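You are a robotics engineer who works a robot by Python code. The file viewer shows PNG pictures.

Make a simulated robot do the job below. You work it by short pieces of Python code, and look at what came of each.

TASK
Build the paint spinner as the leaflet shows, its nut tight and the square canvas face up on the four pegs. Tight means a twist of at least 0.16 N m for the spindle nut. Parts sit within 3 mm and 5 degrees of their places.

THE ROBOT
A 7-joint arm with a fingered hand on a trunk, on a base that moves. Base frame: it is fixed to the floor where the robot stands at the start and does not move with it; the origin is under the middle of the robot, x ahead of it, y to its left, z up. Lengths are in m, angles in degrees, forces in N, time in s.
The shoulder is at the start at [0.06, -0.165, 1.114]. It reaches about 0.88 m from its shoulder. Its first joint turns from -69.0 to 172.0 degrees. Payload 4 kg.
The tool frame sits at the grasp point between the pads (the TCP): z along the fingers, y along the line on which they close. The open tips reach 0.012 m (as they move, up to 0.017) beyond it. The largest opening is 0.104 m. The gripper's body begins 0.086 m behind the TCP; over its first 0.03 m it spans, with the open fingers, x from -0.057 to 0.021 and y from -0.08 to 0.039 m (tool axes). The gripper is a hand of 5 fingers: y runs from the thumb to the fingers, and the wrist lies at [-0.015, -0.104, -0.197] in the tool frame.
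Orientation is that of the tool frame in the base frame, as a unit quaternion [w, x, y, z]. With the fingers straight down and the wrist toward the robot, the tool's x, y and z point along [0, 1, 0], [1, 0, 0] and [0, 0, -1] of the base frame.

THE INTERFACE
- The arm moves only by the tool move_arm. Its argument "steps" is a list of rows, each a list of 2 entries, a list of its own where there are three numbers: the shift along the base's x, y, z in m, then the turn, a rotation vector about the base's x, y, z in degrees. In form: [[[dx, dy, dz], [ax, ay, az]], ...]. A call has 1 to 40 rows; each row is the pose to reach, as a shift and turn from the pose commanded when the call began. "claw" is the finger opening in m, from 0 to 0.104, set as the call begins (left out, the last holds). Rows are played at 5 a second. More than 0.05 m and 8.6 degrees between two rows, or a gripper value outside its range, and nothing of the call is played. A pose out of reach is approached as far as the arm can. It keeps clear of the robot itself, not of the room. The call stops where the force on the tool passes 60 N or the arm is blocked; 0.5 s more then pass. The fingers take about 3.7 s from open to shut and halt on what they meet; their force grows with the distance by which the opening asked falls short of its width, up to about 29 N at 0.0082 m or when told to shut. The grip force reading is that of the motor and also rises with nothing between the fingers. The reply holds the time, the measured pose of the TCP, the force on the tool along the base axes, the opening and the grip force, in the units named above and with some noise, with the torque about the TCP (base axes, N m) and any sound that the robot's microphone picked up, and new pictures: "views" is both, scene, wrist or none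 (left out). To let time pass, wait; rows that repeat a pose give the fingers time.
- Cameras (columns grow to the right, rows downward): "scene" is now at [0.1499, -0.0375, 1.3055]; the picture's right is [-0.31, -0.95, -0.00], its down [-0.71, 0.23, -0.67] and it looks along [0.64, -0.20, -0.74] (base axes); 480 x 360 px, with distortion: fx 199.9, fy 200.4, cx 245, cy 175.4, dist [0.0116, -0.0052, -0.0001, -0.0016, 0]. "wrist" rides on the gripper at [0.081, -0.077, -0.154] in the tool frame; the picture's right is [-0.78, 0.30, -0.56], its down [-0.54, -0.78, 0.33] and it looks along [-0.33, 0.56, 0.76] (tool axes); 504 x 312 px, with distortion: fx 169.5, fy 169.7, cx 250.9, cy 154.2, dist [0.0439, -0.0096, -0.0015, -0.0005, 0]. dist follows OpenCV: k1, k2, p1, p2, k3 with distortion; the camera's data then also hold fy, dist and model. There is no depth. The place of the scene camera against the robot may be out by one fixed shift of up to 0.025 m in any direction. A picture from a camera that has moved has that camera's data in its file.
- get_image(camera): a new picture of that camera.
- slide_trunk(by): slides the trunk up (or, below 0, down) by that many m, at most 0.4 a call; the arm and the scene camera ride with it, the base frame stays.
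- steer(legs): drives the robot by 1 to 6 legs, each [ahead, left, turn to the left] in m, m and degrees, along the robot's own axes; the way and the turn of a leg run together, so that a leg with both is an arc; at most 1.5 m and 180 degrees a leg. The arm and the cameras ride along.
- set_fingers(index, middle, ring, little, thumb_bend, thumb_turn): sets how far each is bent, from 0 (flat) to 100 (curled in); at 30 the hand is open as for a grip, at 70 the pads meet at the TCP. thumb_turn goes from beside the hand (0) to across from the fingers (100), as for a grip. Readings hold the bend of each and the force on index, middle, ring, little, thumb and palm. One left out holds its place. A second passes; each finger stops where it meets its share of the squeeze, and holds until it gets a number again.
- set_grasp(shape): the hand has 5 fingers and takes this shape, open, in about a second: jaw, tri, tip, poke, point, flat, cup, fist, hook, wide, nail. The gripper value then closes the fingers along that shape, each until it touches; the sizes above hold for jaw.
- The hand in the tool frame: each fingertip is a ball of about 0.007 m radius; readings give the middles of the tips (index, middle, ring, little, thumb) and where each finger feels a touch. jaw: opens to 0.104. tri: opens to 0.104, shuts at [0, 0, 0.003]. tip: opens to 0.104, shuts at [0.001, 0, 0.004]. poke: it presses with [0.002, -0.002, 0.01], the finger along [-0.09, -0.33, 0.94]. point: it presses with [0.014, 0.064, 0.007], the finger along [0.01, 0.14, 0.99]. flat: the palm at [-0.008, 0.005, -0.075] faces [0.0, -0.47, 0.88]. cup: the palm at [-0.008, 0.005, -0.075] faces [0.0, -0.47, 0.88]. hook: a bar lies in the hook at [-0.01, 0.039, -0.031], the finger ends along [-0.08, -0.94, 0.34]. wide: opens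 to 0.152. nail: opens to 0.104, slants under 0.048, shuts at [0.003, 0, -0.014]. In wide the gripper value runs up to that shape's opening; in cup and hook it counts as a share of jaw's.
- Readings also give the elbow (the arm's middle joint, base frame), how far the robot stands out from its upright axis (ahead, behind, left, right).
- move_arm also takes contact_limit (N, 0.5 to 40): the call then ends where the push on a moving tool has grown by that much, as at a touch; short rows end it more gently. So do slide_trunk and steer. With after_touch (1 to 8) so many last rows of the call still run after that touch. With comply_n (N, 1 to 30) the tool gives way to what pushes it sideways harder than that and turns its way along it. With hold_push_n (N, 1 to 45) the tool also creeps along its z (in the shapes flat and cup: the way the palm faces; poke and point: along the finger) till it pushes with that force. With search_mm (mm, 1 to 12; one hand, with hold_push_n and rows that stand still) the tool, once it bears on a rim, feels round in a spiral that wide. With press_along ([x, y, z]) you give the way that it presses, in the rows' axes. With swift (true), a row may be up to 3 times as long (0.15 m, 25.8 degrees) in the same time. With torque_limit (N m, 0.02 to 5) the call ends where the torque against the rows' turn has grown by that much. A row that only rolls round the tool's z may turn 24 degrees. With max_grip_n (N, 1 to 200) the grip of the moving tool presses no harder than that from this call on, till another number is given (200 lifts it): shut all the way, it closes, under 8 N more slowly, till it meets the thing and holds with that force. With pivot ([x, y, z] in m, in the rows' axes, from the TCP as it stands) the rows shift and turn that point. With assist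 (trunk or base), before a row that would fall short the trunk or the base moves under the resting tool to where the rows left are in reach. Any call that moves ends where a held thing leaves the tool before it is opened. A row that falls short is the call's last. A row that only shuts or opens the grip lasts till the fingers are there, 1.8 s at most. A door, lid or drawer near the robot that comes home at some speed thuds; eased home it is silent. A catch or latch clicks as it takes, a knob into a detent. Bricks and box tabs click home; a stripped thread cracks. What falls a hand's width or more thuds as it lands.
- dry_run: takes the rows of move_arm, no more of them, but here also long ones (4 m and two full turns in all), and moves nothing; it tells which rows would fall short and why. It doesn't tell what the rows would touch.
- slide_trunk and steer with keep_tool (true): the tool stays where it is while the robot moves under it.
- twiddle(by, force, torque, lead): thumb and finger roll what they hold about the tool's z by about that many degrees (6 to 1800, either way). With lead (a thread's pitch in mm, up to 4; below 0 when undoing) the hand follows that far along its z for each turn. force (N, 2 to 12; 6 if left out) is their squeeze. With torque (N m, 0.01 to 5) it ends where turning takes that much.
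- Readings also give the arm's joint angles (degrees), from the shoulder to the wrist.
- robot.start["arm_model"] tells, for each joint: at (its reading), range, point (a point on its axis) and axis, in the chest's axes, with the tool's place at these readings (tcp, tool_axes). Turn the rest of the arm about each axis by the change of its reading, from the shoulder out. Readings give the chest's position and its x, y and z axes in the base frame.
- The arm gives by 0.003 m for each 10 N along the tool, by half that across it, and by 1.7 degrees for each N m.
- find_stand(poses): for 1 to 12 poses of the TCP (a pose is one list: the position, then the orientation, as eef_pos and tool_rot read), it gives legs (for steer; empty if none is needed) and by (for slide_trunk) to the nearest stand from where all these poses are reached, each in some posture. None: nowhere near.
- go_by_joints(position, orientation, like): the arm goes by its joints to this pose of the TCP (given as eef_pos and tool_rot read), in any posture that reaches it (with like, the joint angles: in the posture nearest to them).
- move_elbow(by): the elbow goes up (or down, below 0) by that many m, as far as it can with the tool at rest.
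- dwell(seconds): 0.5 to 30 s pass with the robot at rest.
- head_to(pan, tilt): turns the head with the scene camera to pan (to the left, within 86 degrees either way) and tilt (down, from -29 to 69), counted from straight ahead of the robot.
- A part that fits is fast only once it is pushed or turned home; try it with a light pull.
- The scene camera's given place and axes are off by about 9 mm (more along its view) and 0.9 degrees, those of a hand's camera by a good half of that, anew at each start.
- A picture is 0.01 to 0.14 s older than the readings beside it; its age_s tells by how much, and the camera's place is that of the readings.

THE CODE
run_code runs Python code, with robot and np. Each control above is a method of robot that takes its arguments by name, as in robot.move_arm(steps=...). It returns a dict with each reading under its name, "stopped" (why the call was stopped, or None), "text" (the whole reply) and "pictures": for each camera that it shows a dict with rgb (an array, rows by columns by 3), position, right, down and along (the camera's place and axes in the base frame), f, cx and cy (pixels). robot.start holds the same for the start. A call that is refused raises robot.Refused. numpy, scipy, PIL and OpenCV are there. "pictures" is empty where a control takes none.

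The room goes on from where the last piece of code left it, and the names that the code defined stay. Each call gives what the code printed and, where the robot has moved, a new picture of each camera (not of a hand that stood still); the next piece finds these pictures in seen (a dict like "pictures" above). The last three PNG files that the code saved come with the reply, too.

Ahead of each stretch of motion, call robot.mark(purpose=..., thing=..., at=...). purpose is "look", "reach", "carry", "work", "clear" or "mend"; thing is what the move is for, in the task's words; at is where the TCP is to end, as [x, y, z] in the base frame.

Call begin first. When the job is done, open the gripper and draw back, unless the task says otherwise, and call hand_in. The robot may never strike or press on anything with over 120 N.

Request:
begin()

```text
The code runs in /workdir/runs/start0.
time_s: 0.0
eef_pos: [0.3042, -0.4262, 1.1062]
tool_rot: [-0.001, 0.707, 0.707, 0.0]
wrist_force: [0.3, 0.2, -0.5]
torque: [-0.01, -0.03, -0.04]
width: 0.1038
grip_force: 0.0
shape: jaw
bend: [30.0, 30.0, 30.0, 30.0, 30.0, 97.0]
finger forces: [0.0, 0.0, 0.0, 0.1, 0.1, 0.0]
fingertips: [[0.0054, 0.058, 0.0032], [-0.0111, 0.0591, 0.0043], [-0.028, 0.059, 0.0001], [-0.0422, 0.0564, -0.0187], [-0.0001, -0.0593, 0.0021]]
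joint angles: [-9.0, 71.9, 69.4, 121.3, 90.2, -115.1, 15.6]
elbow: [0.0528, -0.4949, 1.027]
trunk travel left (down, up): [-0.609, 0.301]
robot x, y, heading: [-0.0006, 0.0001, 0.1]
stands out: [0.38, 0.24, 0.24, 0.561]
chest position: [0.0007, -0.0043, 1.1153]
chest axes: [[1.0, 0.0, -0.0007], [0.0, 1.0, 0.004], [0.0007, -0.004, 1.0]]
head pan, tilt: [-18.0, 47.9]
at 0 s; pictures: scene, wrist
```

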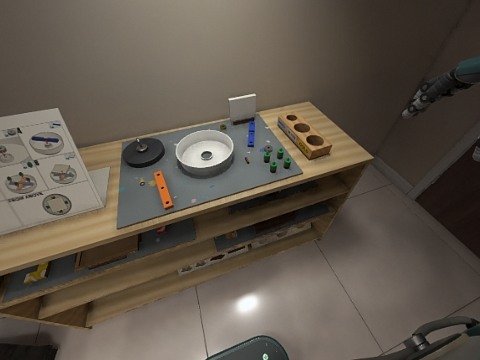

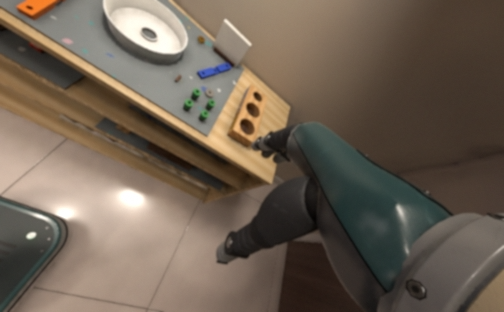

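```python
import cv2, json
from PIL import Image
print(robot.start.keys())
for k,v in robot.start.items():
    if k not in('pictures','text'): print(k,v)
for c,p in robot.start['pictures'].items():
    print(c,{k:v for k,v in p.items() if k!='rgb'})
def save(p,name,box=None,s=3):
    im=p['rgb'] if isinstance(p,dict) else p
    if box: im=im[box[1]:box[3],box[0]:box[2]]
    im=cv2.resize(np.asarray(im).astype(np.uint8),None,fx=s,fy=s,interpolation=cv2.INTER_CUBIC)
    Image.fromarray(im).save(name)
p=robot.start['pictures']['scene']
save(p,'a.png',(100,80,350,240),5)
save(p,'b.png',(0,90,130,240),7)
print([m for m in dir(robot) if not m.startswith('_')])
```

```text
dict_keys(['stopped', 'text', 'time_s', 'eef_pos', 'tool_rot', 'wrist_force', 'torque', 'width', 'grip_force', 'shape', 'bend', 'finger forces', 'fingertips', 'joint angles', 'elbow', 'trunk travel left (down, up)', 'robot x, y, heading', 'stands out', 'chest position', 'chest axes', 'head pan, tilt', 'pictures', 'arm_model'])
stopped None
time_s 0.0
eef_pos [0.3042, -0.4262, 1.1062]
tool_rot [-0.001, 0.707, 0.707, 0.0]
wrist_force [0.3, 0.2, -0.5]
torque [-0.01, -0.03, -0.04]
width 0.1038
grip_force 0.0
shape jaw
bend [30.0, 30.0, 30.0, 30.0, 30.0, 97.0]
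finger forces [0.0, 0.0, 0.0, 0.1, 0.1, 0.0]
fingertips [[0.0054, 0.058, 0.0032], [-0.0111, 0.0591, 0.0043], [-0.028, 0.059, 0.0001], [-0.0422, 0.0564, -0.0187], [-0.0001, -0.0593, 0.0021]]
joint angles [-9.0, 71.9, 69.4, 121.3, 90.2, -115.1, 15.6]
elbow [0.0528, -0.4949, 1.027]
trunk travel left (down, up) [-0.609, 0.301]
robot x, y, heading [-0.0006, 0.0001, 0.1]
stands out [0.38, 0.24, 0.24, 0.561]
chest position [0.0007, -0.0043, 1.1153]
chest axes [[1.0, 0.0, -0.0007], [0.0, 1.0, 0.004], [0.0007, -0.004, 1.0]]
head pan, tilt [-18.0, 47.9]
arm_model {'at': [-9.04, 71.91, 69.45, 121.29, 90.22, -115.13, 15.55], 'range': [[-66.0, 170.0], [-23.0, 147.0], [-147.0, 147.0], [2.0, 144.0], [-164.0, 164.0], [-115.0, 115.0], [-172.0, 172.0]], 'point': [[0.0593, -0.0905, 0.0003], [0.0593, -0.1605, 0.0006], [0.0543, -0.2576, -0.0303], [0.0525, -0.4899, -0.0858], [0.1018, -0.4836, 0.0059], [0.1976, -0.4295, 0.1936], [0.2308, -0.4298, 0.1497]], 'axis': [[0.0, -1.0, 0.004], [-0.9877, 0.0006, 0.1564], [-0.0486, -0.9518, -0.3028], [-0.8726, -0.107, 0.4765], [0.4405, 0.2488, 0.8626], [0.2142, -0.9622, 0.1682], [0.6023, -0.0055, -0.7983]], 'slides': [False, False, False, False, False, False, False], 'tcp': [0.3022, -0.4159, -0.0037], 'tool_axes': [[-0.0001, 1.0, -0.0069], [1.0, 0.0001, 0.0006], [0.0006, -0.0069, -1.0]]}
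scene {'position': array([ 0.1499, -0.0375,  1.3055]), 'right': array([-0.3092, -0.951 , -0.0036]), 'down': array([-0.7065,  0.2323, -0.6686]), 'along': array([ 0.6366, -0.2041, -0.7437]), 'f': 199.9, 'cx': 245.0, 'cy': 175.4, 'fy': 200.4, 'dist': array([ 0.0116, -0.0052, -0.0001, -0.0016,  0.    ]), 'model': 'radial', 'age_s': 0.043}
wrist {'position': array([ 0.2259, -0.3442,  1.2595]), 'right': array([ 0.2962, -0.7767,  0.5559]), 'down': array([-0.777 , -0.5344, -0.3327]), 'along': array([ 0.5554, -0.3335, -0.7618]), 'f': 169.5, 'cx': 250.9, 'cy': 154.2, 'fy': 169.7, 'dist': array([ 0.0439, -0.0096, -0.0015, -0.0005,  0.    ]), 'model': 'radial', 'age_s': 0.026}
['Refused', 'start']
at 0 s; pictures: a.png, b.png
```

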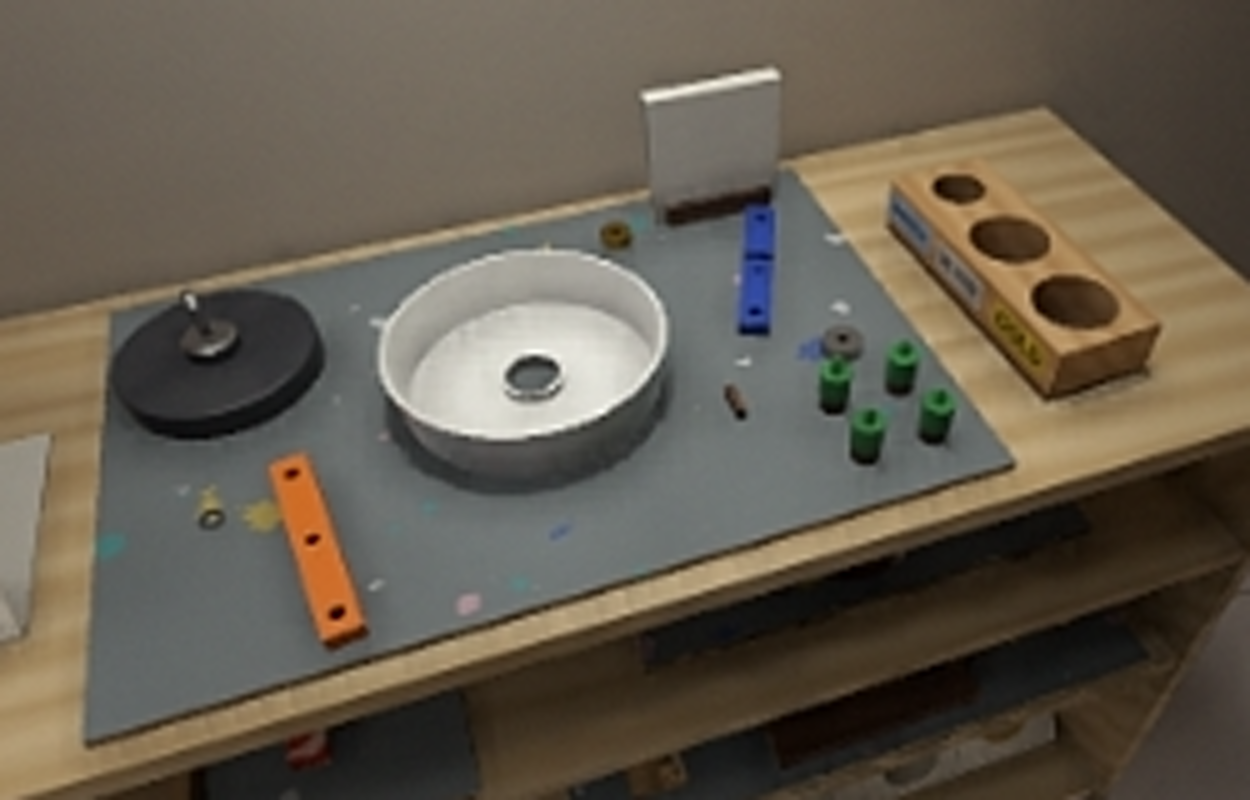

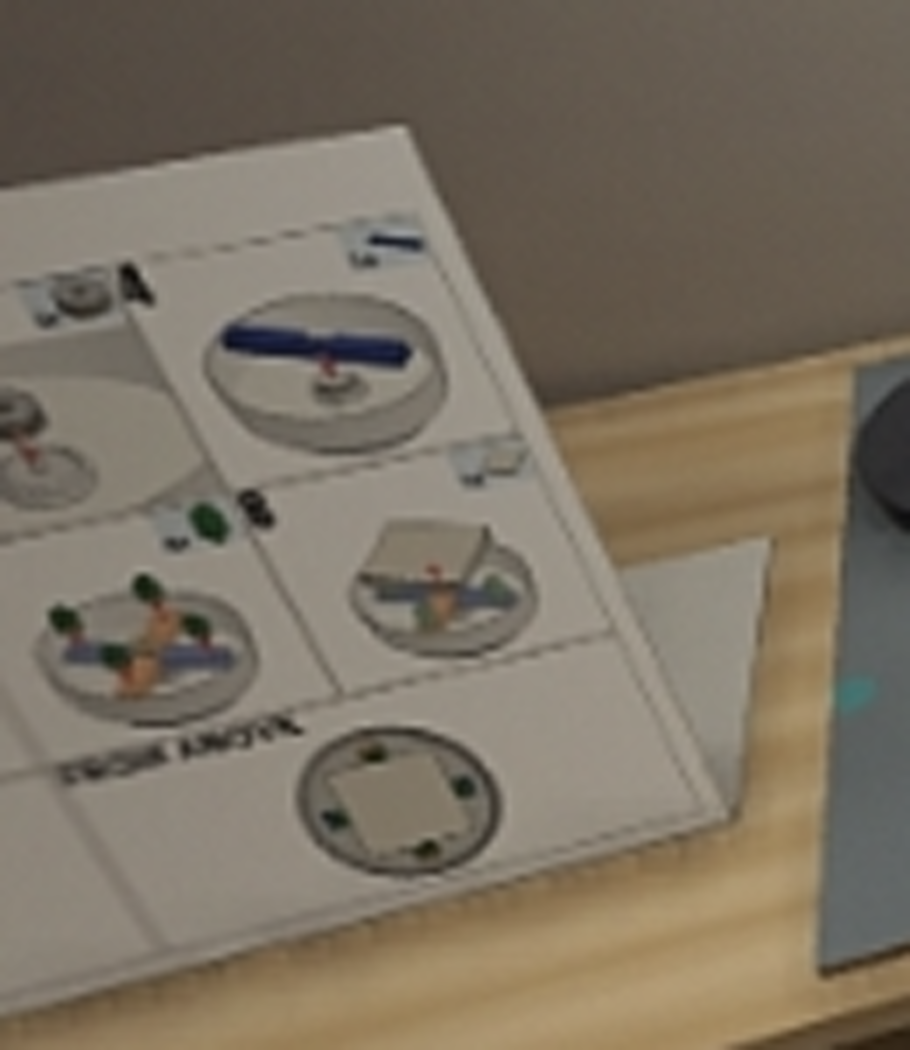

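```python
def K(p): return np.array([[p['f'],0,p['cx']],[0,p.get('fy',p['f']),p['cy']],[0,0,1.]])
def Rc(p): return np.array([p['right'],p['down'],p['along']]).T
def ray(p,u,v):
    x=cv2.undistortPoints(np.array([[[u,v]]],float),K(p),np.array(p['dist']))[0,0]
    d=Rc(p)@np.array([x[0],x[1],1]); return d/np.linalg.norm(d)
def onz(p,u,v,z):
    d=ray(p,u,v); o=np.array(p['position']); return o+d*(z-o[2])/d[2]
def proj(p,X):
    X=np.atleast_2d(X).astype(float)
    Xc=(X-np.array(p['position']))@Rc(p)
    return cv2.projectPoints(Xc,np.zeros(3),np.zeros(3),K(p),np.array(p['dist']))[0][:,0]
def tri(obs):
    A=np.zeros((3,3));b=np.zeros(3)
    for p,u,v in obs:
        d=ray(p,u,v);M=np.eye(3)-np.outer(d,d);A+=M;b+=M@np.array(p['position'])
    X=np.linalg.solve(A,b)
    return X,[np.round(proj(p,X)[0]-[u,v],1) for p,u,v in obs]
np.set_printoptions(precision=4,suppress=True,linewidth=150)
s0=robot.start['pictures']['scene'];w0=robot.start['pictures']['wrist']
print(tri([(s0,206.5,155),(w0,149,34)]))
print(tri([(s0,302,172.5),(w0,207,135)]))
print(tri([(s0,373,158),(w0,273,183)]))
print(onz(s0,90,328,0),onz(s0,319,240,0))
robot.mark(purpose="look",thing="leaflet",at=robot.start['eef_pos'])
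r=robot.head_to(pan=25,tilt=42)
s1=r['pictures']['scene']
save(s1,'a.png',None,3)
print(r['text'])
```

```text
(array([ 0.7408, -0.0724,  0.7817]), [array([0.3, 0.8]), array([ 0.4, -1. ])])
(array([ 0.5504, -0.3848,  0.7709]), [array([0.6, 1.2]), array([ 0.6, -1.3])])
(array([ 0.5413, -0.697 ,  0.7593]), [array([0.7, 1. ]), array([ 0.4, -1.1])])
[0.5065 0.6966 0.    ] [ 0.5505 -0.6918  0.    ]
time_s: 1.5
eef_pos: [0.3043, -0.4263, 1.106]
tool_rot: [-0.001, 0.707, 0.707, 0.0]
wrist_force: [-0.4, -0.4, 0.7]
torque: [-0.01, 0.01, 0.0]
width: 0.1038
grip_force: 0.0
shape: jaw
bend: [30.0, 30.0, 30.0, 30.0, 30.0, 97.0]
finger forces: [0.0, 0.0, 0.0, 0.0, 0.0, 0.1]
fingertips: [[0.0054, 0.058, 0.0032], [-0.0111, 0.0591, 0.0043], [-0.028, 0.059, 0.0001], [-0.0422, 0.0564, -0.0187], [-0.0001, -0.0593, 0.0021]]
joint angles: [-9.0, 71.9, 69.4, 121.2, 90.2, -115.1, 15.5]
elbow: [0.0528, -0.4949, 1.027]
trunk travel left (down, up): [-0.609, 0.301]
robot x, y, heading: [-0.0006, 0.0001, 0.1]
stands out: [0.38, 0.24, 0.24, 0.561]
chest position: [0.0007, -0.0043, 1.1153]
chest axes: [[1.0, 0.0, -0.0006], [0.0, 1.0, 0.004], [0.0006, -0.004, 1.0]]
head pan, tilt: [24.9, 42.0]
at 2 s; pictures: scene, wrist, a.png
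```

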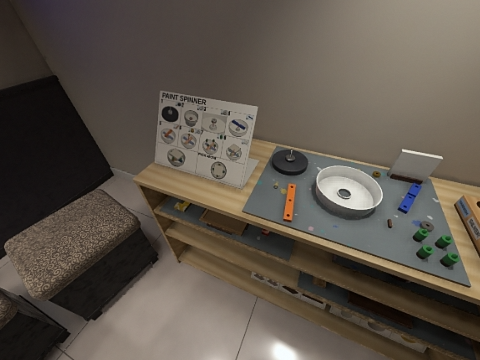

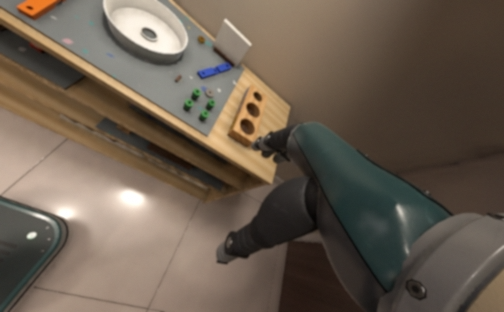

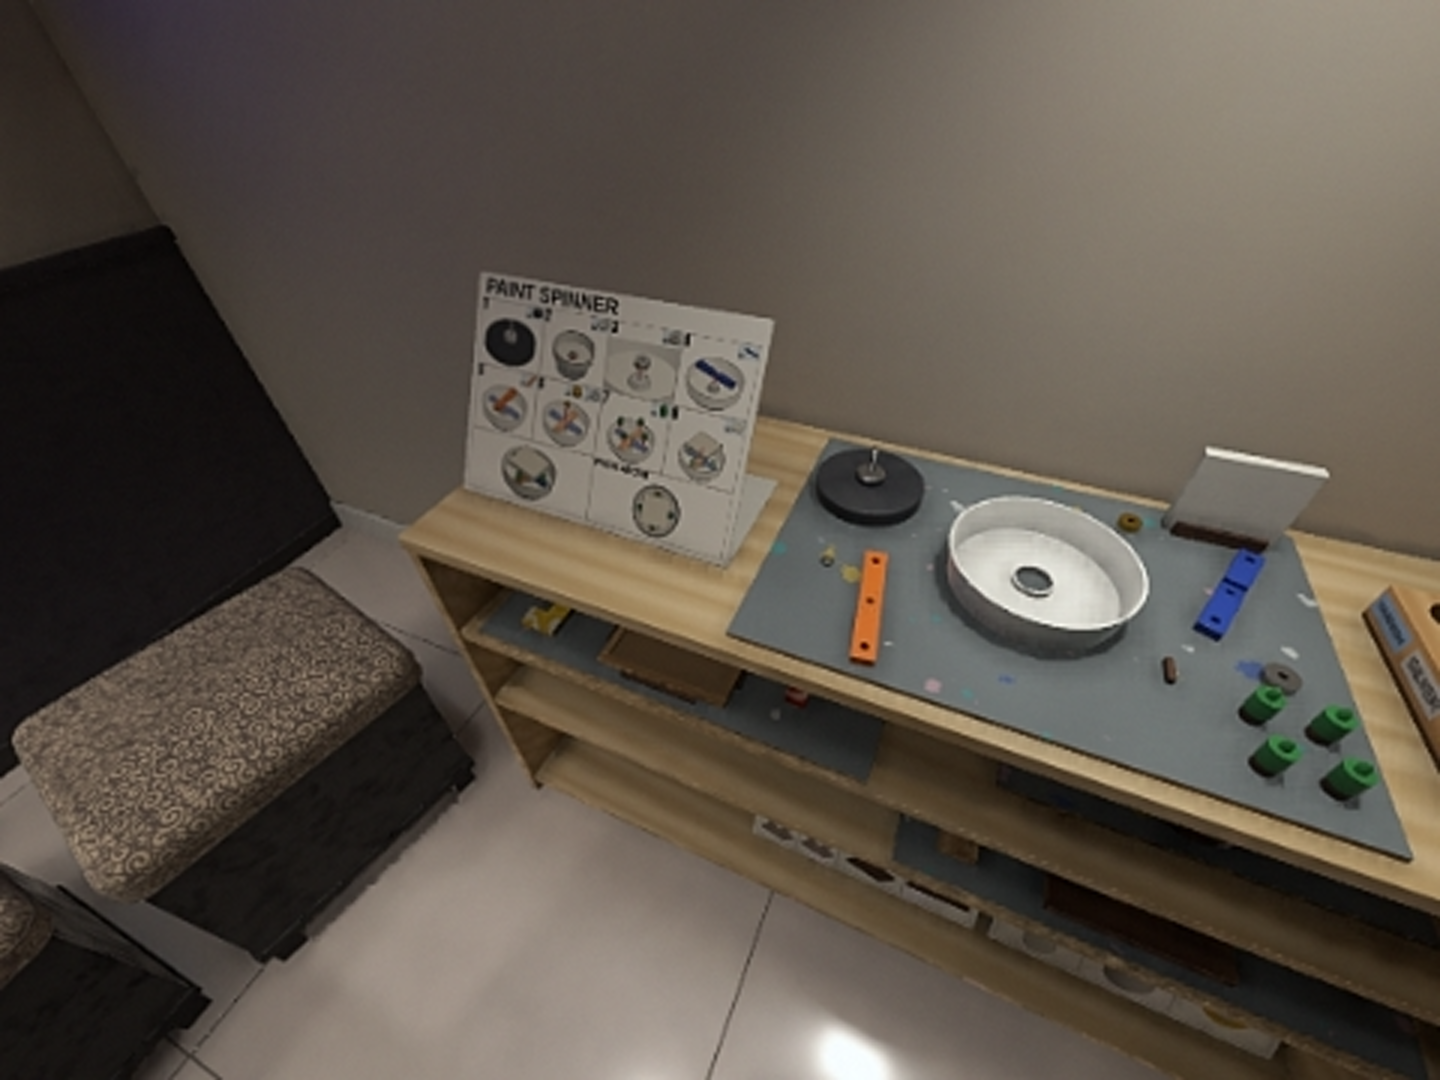

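```python
def avg(cam,n=8):
    ps=[robot.get_image(camera=cam) for i in range(n)]
    ps=[q['pictures'][cam] if 'pictures' in q else q for q in ps]
    p=dict(ps[-1]); p['rgb']=np.mean([q['rgb'].astype(float) for q in ps],0).round().astype(np.uint8)
    for k in('position','right','down','along'): p[k]=np.mean([q[k] for q in ps],0)
    return p
s1=avg('scene')
save(s1,'a.png',(150,85,265,195),10)
save(s1,'b.png',(240,135,480,300),6)
for uv in [(155,162.5),(241.5,187.5),(243,211),(470,285),(134,179),(277,147)]: print(uv,onz(s1,*uv,0.77))
print(onz(s0,265,336,0.3),onz(s0,265,336,0.2),onz(w0,66,230,0.3),onz(w0,66,230,0.2))
print(onz(s1,157,257,0),onz(s1,93,319,0),onz(s1,140,222,0.42),onz(s1,40,300,0.42))
```

```text
(155, 162.5) [0.6145 0.6952 0.77  ]
(241.5, 187.5) [0.6345 0.2828 0.77  ]
(243, 211) [0.5355 0.2295 0.77  ]
(470, 285) [ 0.5654 -0.3934  0.77  ]
(134, 179) [0.498  0.6944 0.77  ]
(277, 147) [0.9541 0.2451 0.77  ]
[ 0.183  -0.1276  0.3   ] [ 0.1862 -0.1366  0.2   ] [ 0.1678 -0.183   0.3   ] [ 0.1618 -0.1662  0.2   ]
[0.4823 0.8567 0.    ] [ 0.0692  0.9235 -0.    ] [0.4866 0.8165 0.42  ] [0.0497 0.891  0.42  ]
at 2 s; pictures: a.png, b.png
```

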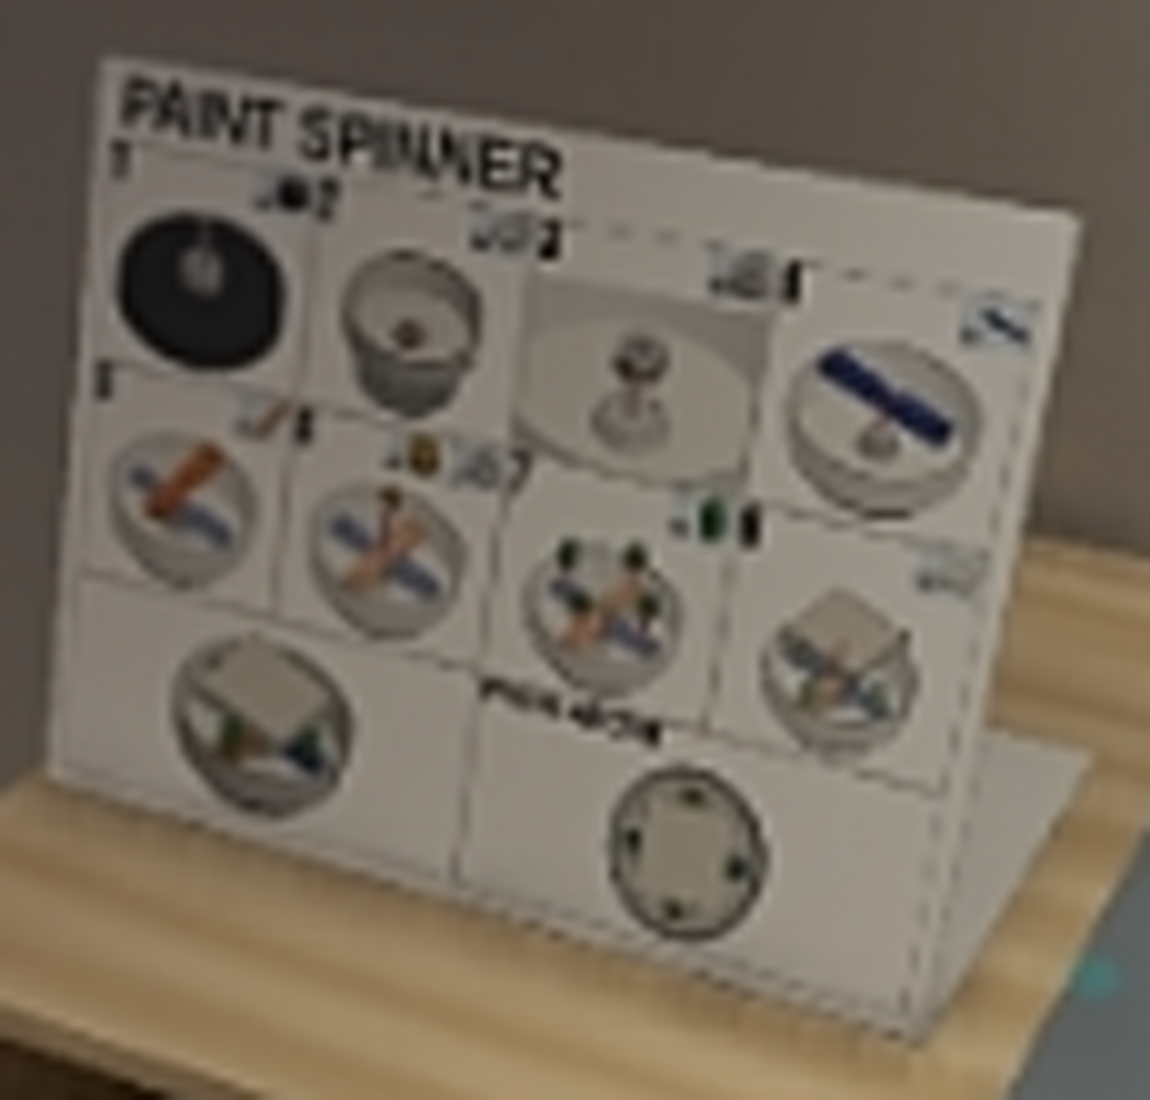

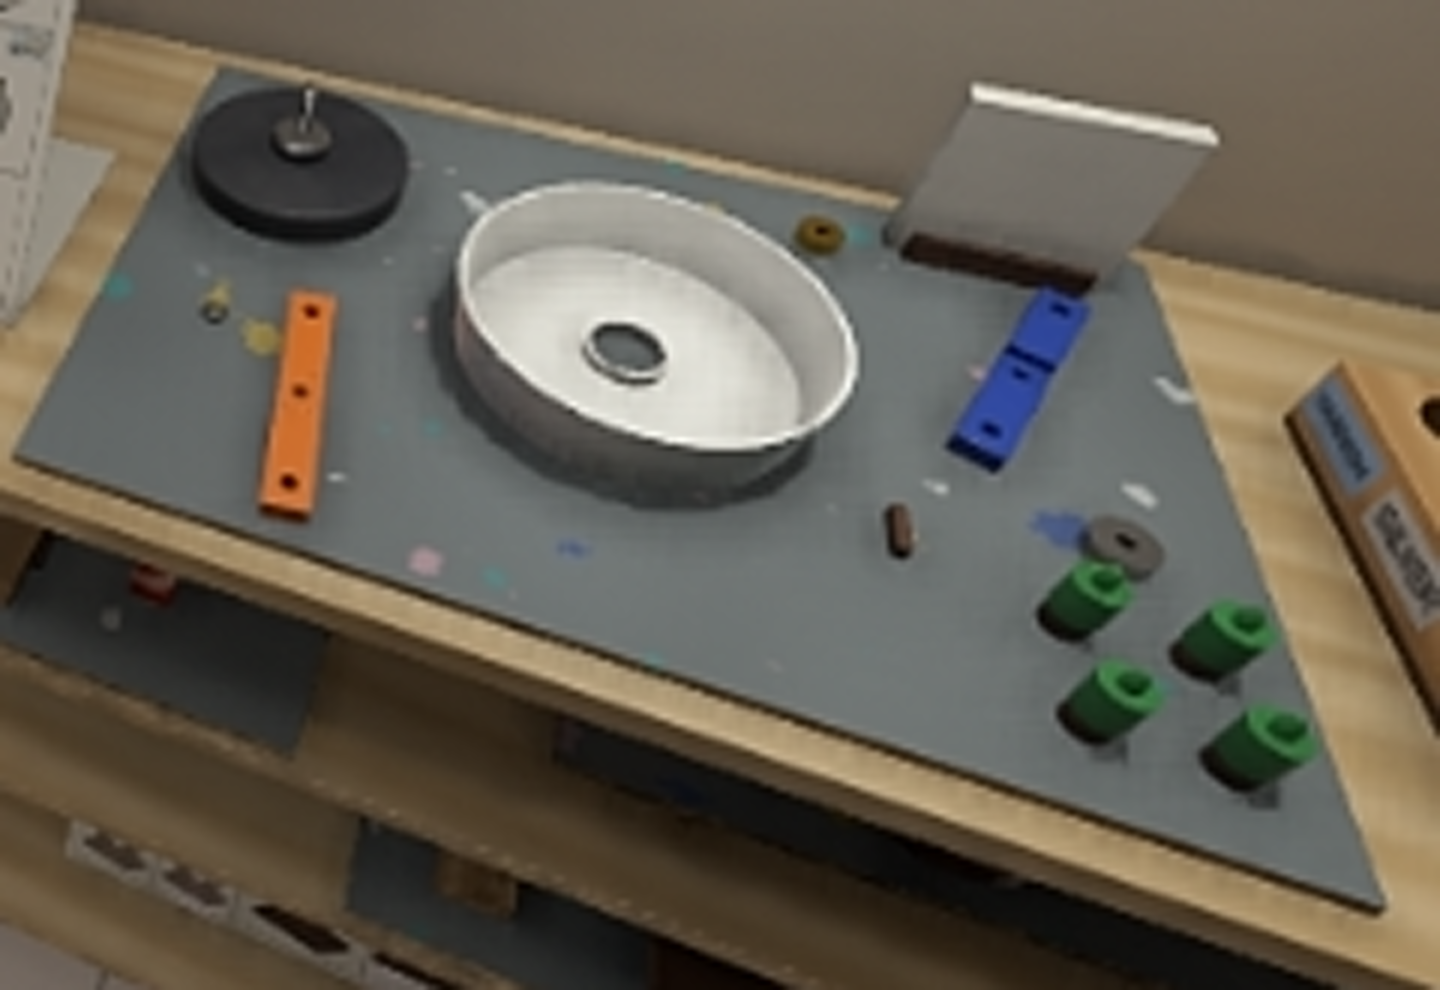

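```python
def show(r,keys=('stopped','eef_pos','tool_rot','wrist_force','torque','width','grip_force','finger forces','joint angles','robot x, y, heading')):
    for k in keys:
        if k in r: print(k,r[k],end='; ')
    print()
    known=set(robot.start.keys())
    for k in r:
        if k not in known: print('  >>',k,r[k])
robot.mark(purpose="look",thing="leaflet",at=[0.50,-0.05,0.94])
r=robot.steer(legs=[[0.20,0.38,0]]);show(r)
s2=r['pictures']['scene']
r=robot.slide_trunk(by=-0.17);show(r)
r=robot.head_to(pan=15,tilt=38)
s3=avg('scene')
save(s3,'a.png',None,3)
```

```text
stopped None; eef_pos [0.5034, -0.0397, 1.1066]; tool_rot [-0.001, 0.707, 0.708, 0.0]; wrist_force [0.7, 0.6, 0.2]; torque [0.04, 0.01, -0.01]; width 0.1038; grip_force 0.0; finger forces [0.0, 0.0, 0.0, 0.0, 0.0, 0.1]; joint angles [-9.0, 71.9, 69.4, 121.3, 90.2, -115.1, 15.6]; robot x, y, heading [0.197, 0.3842, 0.1]; 
stopped None; eef_pos [0.5046, -0.0402, 0.9373]; tool_rot [-0.001, 0.707, 0.708, 0.0]; wrist_force [0.0, -0.2, 0.4]; torque [-0.01, -0.02, -0.01]; width 0.1038; grip_force 0.0; finger forces [0.1, 0.0, 0.1, 0.0, 0.0, 0.1]; joint angles [-9.1, 71.6, 69.3, 121.4, 90.0, -115.1, 15.4]; robot x, y, heading [0.1971, 0.3845, 0.1];
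at 8 s; pictures: scene, wrist, a.png
```

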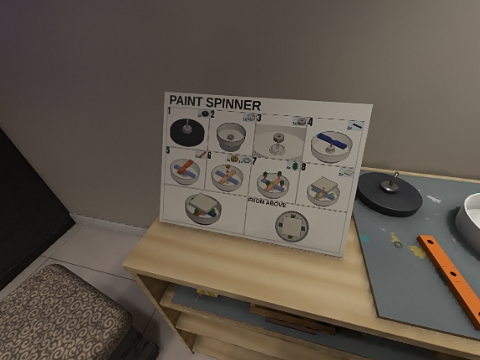

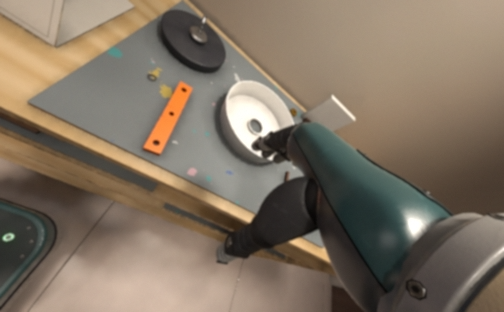

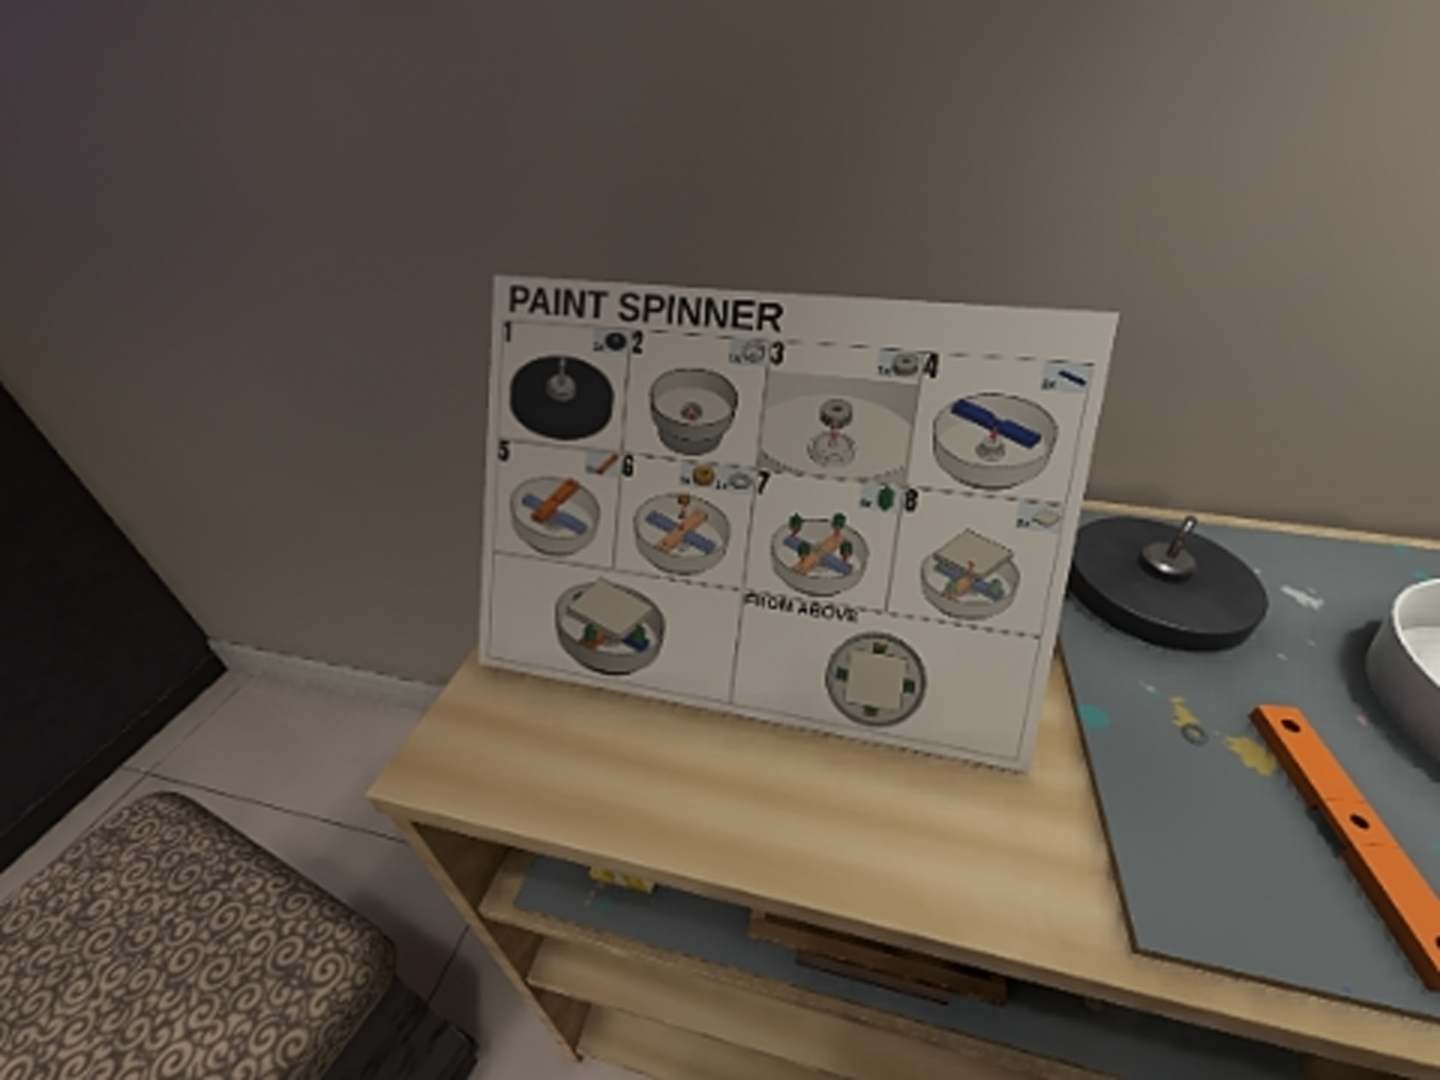

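```python
s3=avg('scene',16)
w3=avg('wrist',8)
save(s3,'a.png',(160,100,270,200),12)
save(s3,'b.png',(245,108,370,215),11)
save(s3,'c.png',(170,180,330,250),9)
```

```text
at 8 s; pictures: a.png, b.png, c.png
```

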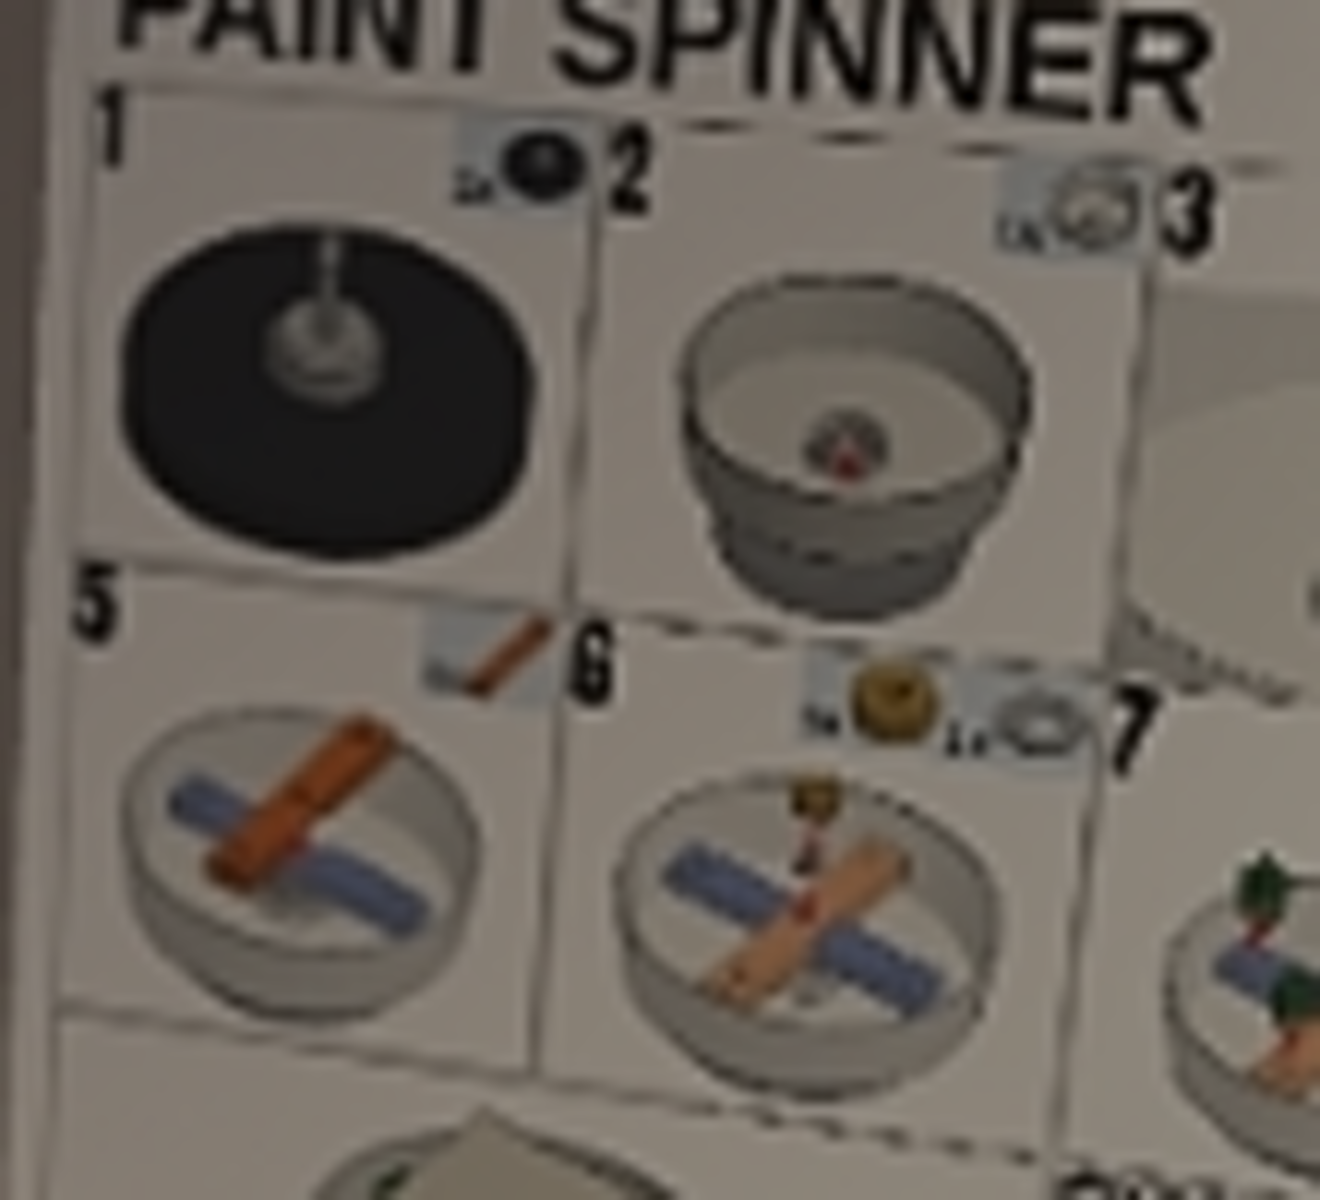

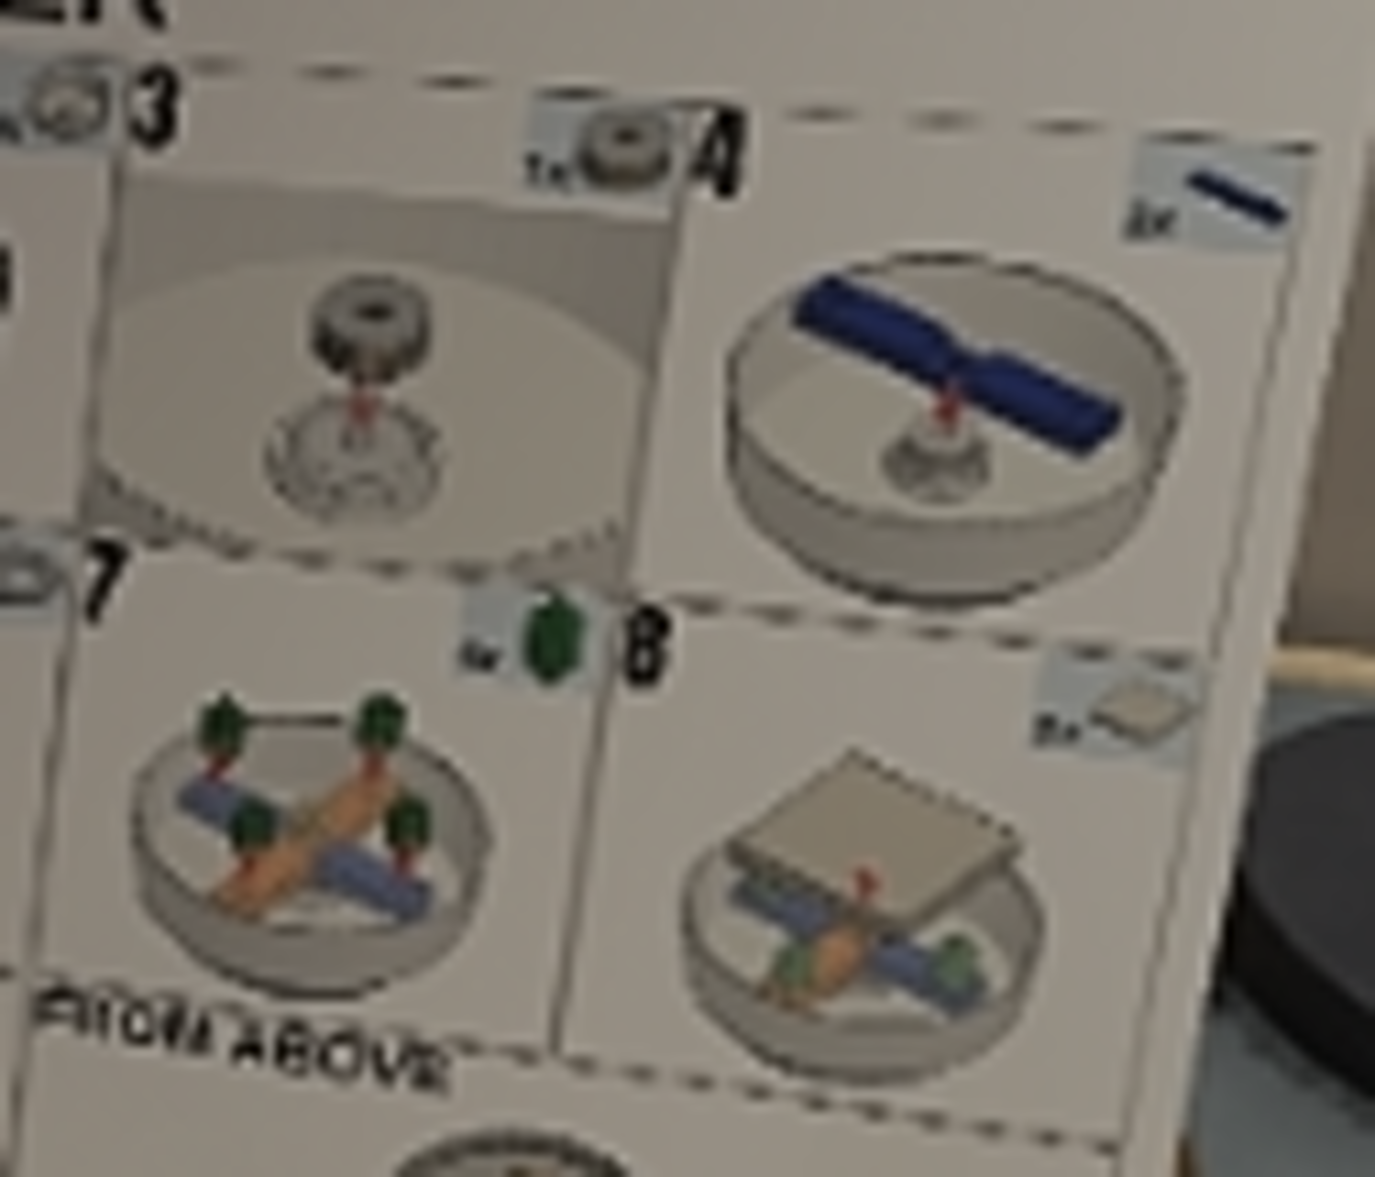

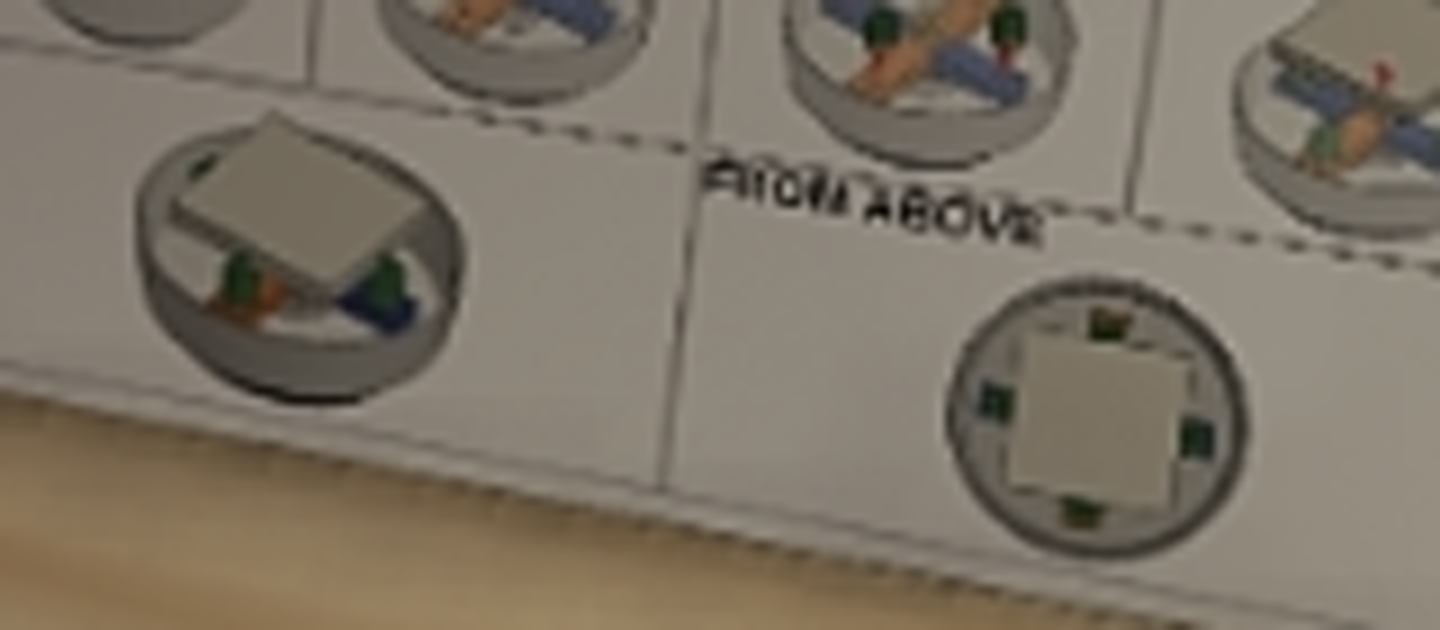

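```python
robot.mark(purpose="look",thing="paint spinner parts",at=[0.505,-0.04,0.937])
r=robot.head_to(pan=-42,tilt=38);show(r)
s4=avg('scene',12)
save(s4,'a.png',None,3)
save(s2,'b.png',None,3)
save(w3,'c.png',(0,0,380,220),4)
```

```text
stopped None; eef_pos [0.5046, -0.0402, 0.9368]; tool_rot [-0.001, 0.707, 0.708, 0.0]; wrist_force [-0.1, 0.2, 0.8]; torque [0.0, -0.03, 0.0]; width 0.1038; grip_force 0.1; finger forces [0.0, 0.0, 0.0, 0.0, 0.0, 0.0]; joint angles [-9.1, 71.6, 69.3, 121.4, 90.0, -115.0, 15.4]; robot x, y, heading [0.1972, 0.3845, 0.1];
at 10 s; pictures: scene, wrist, a.png, b.png, c.png
```

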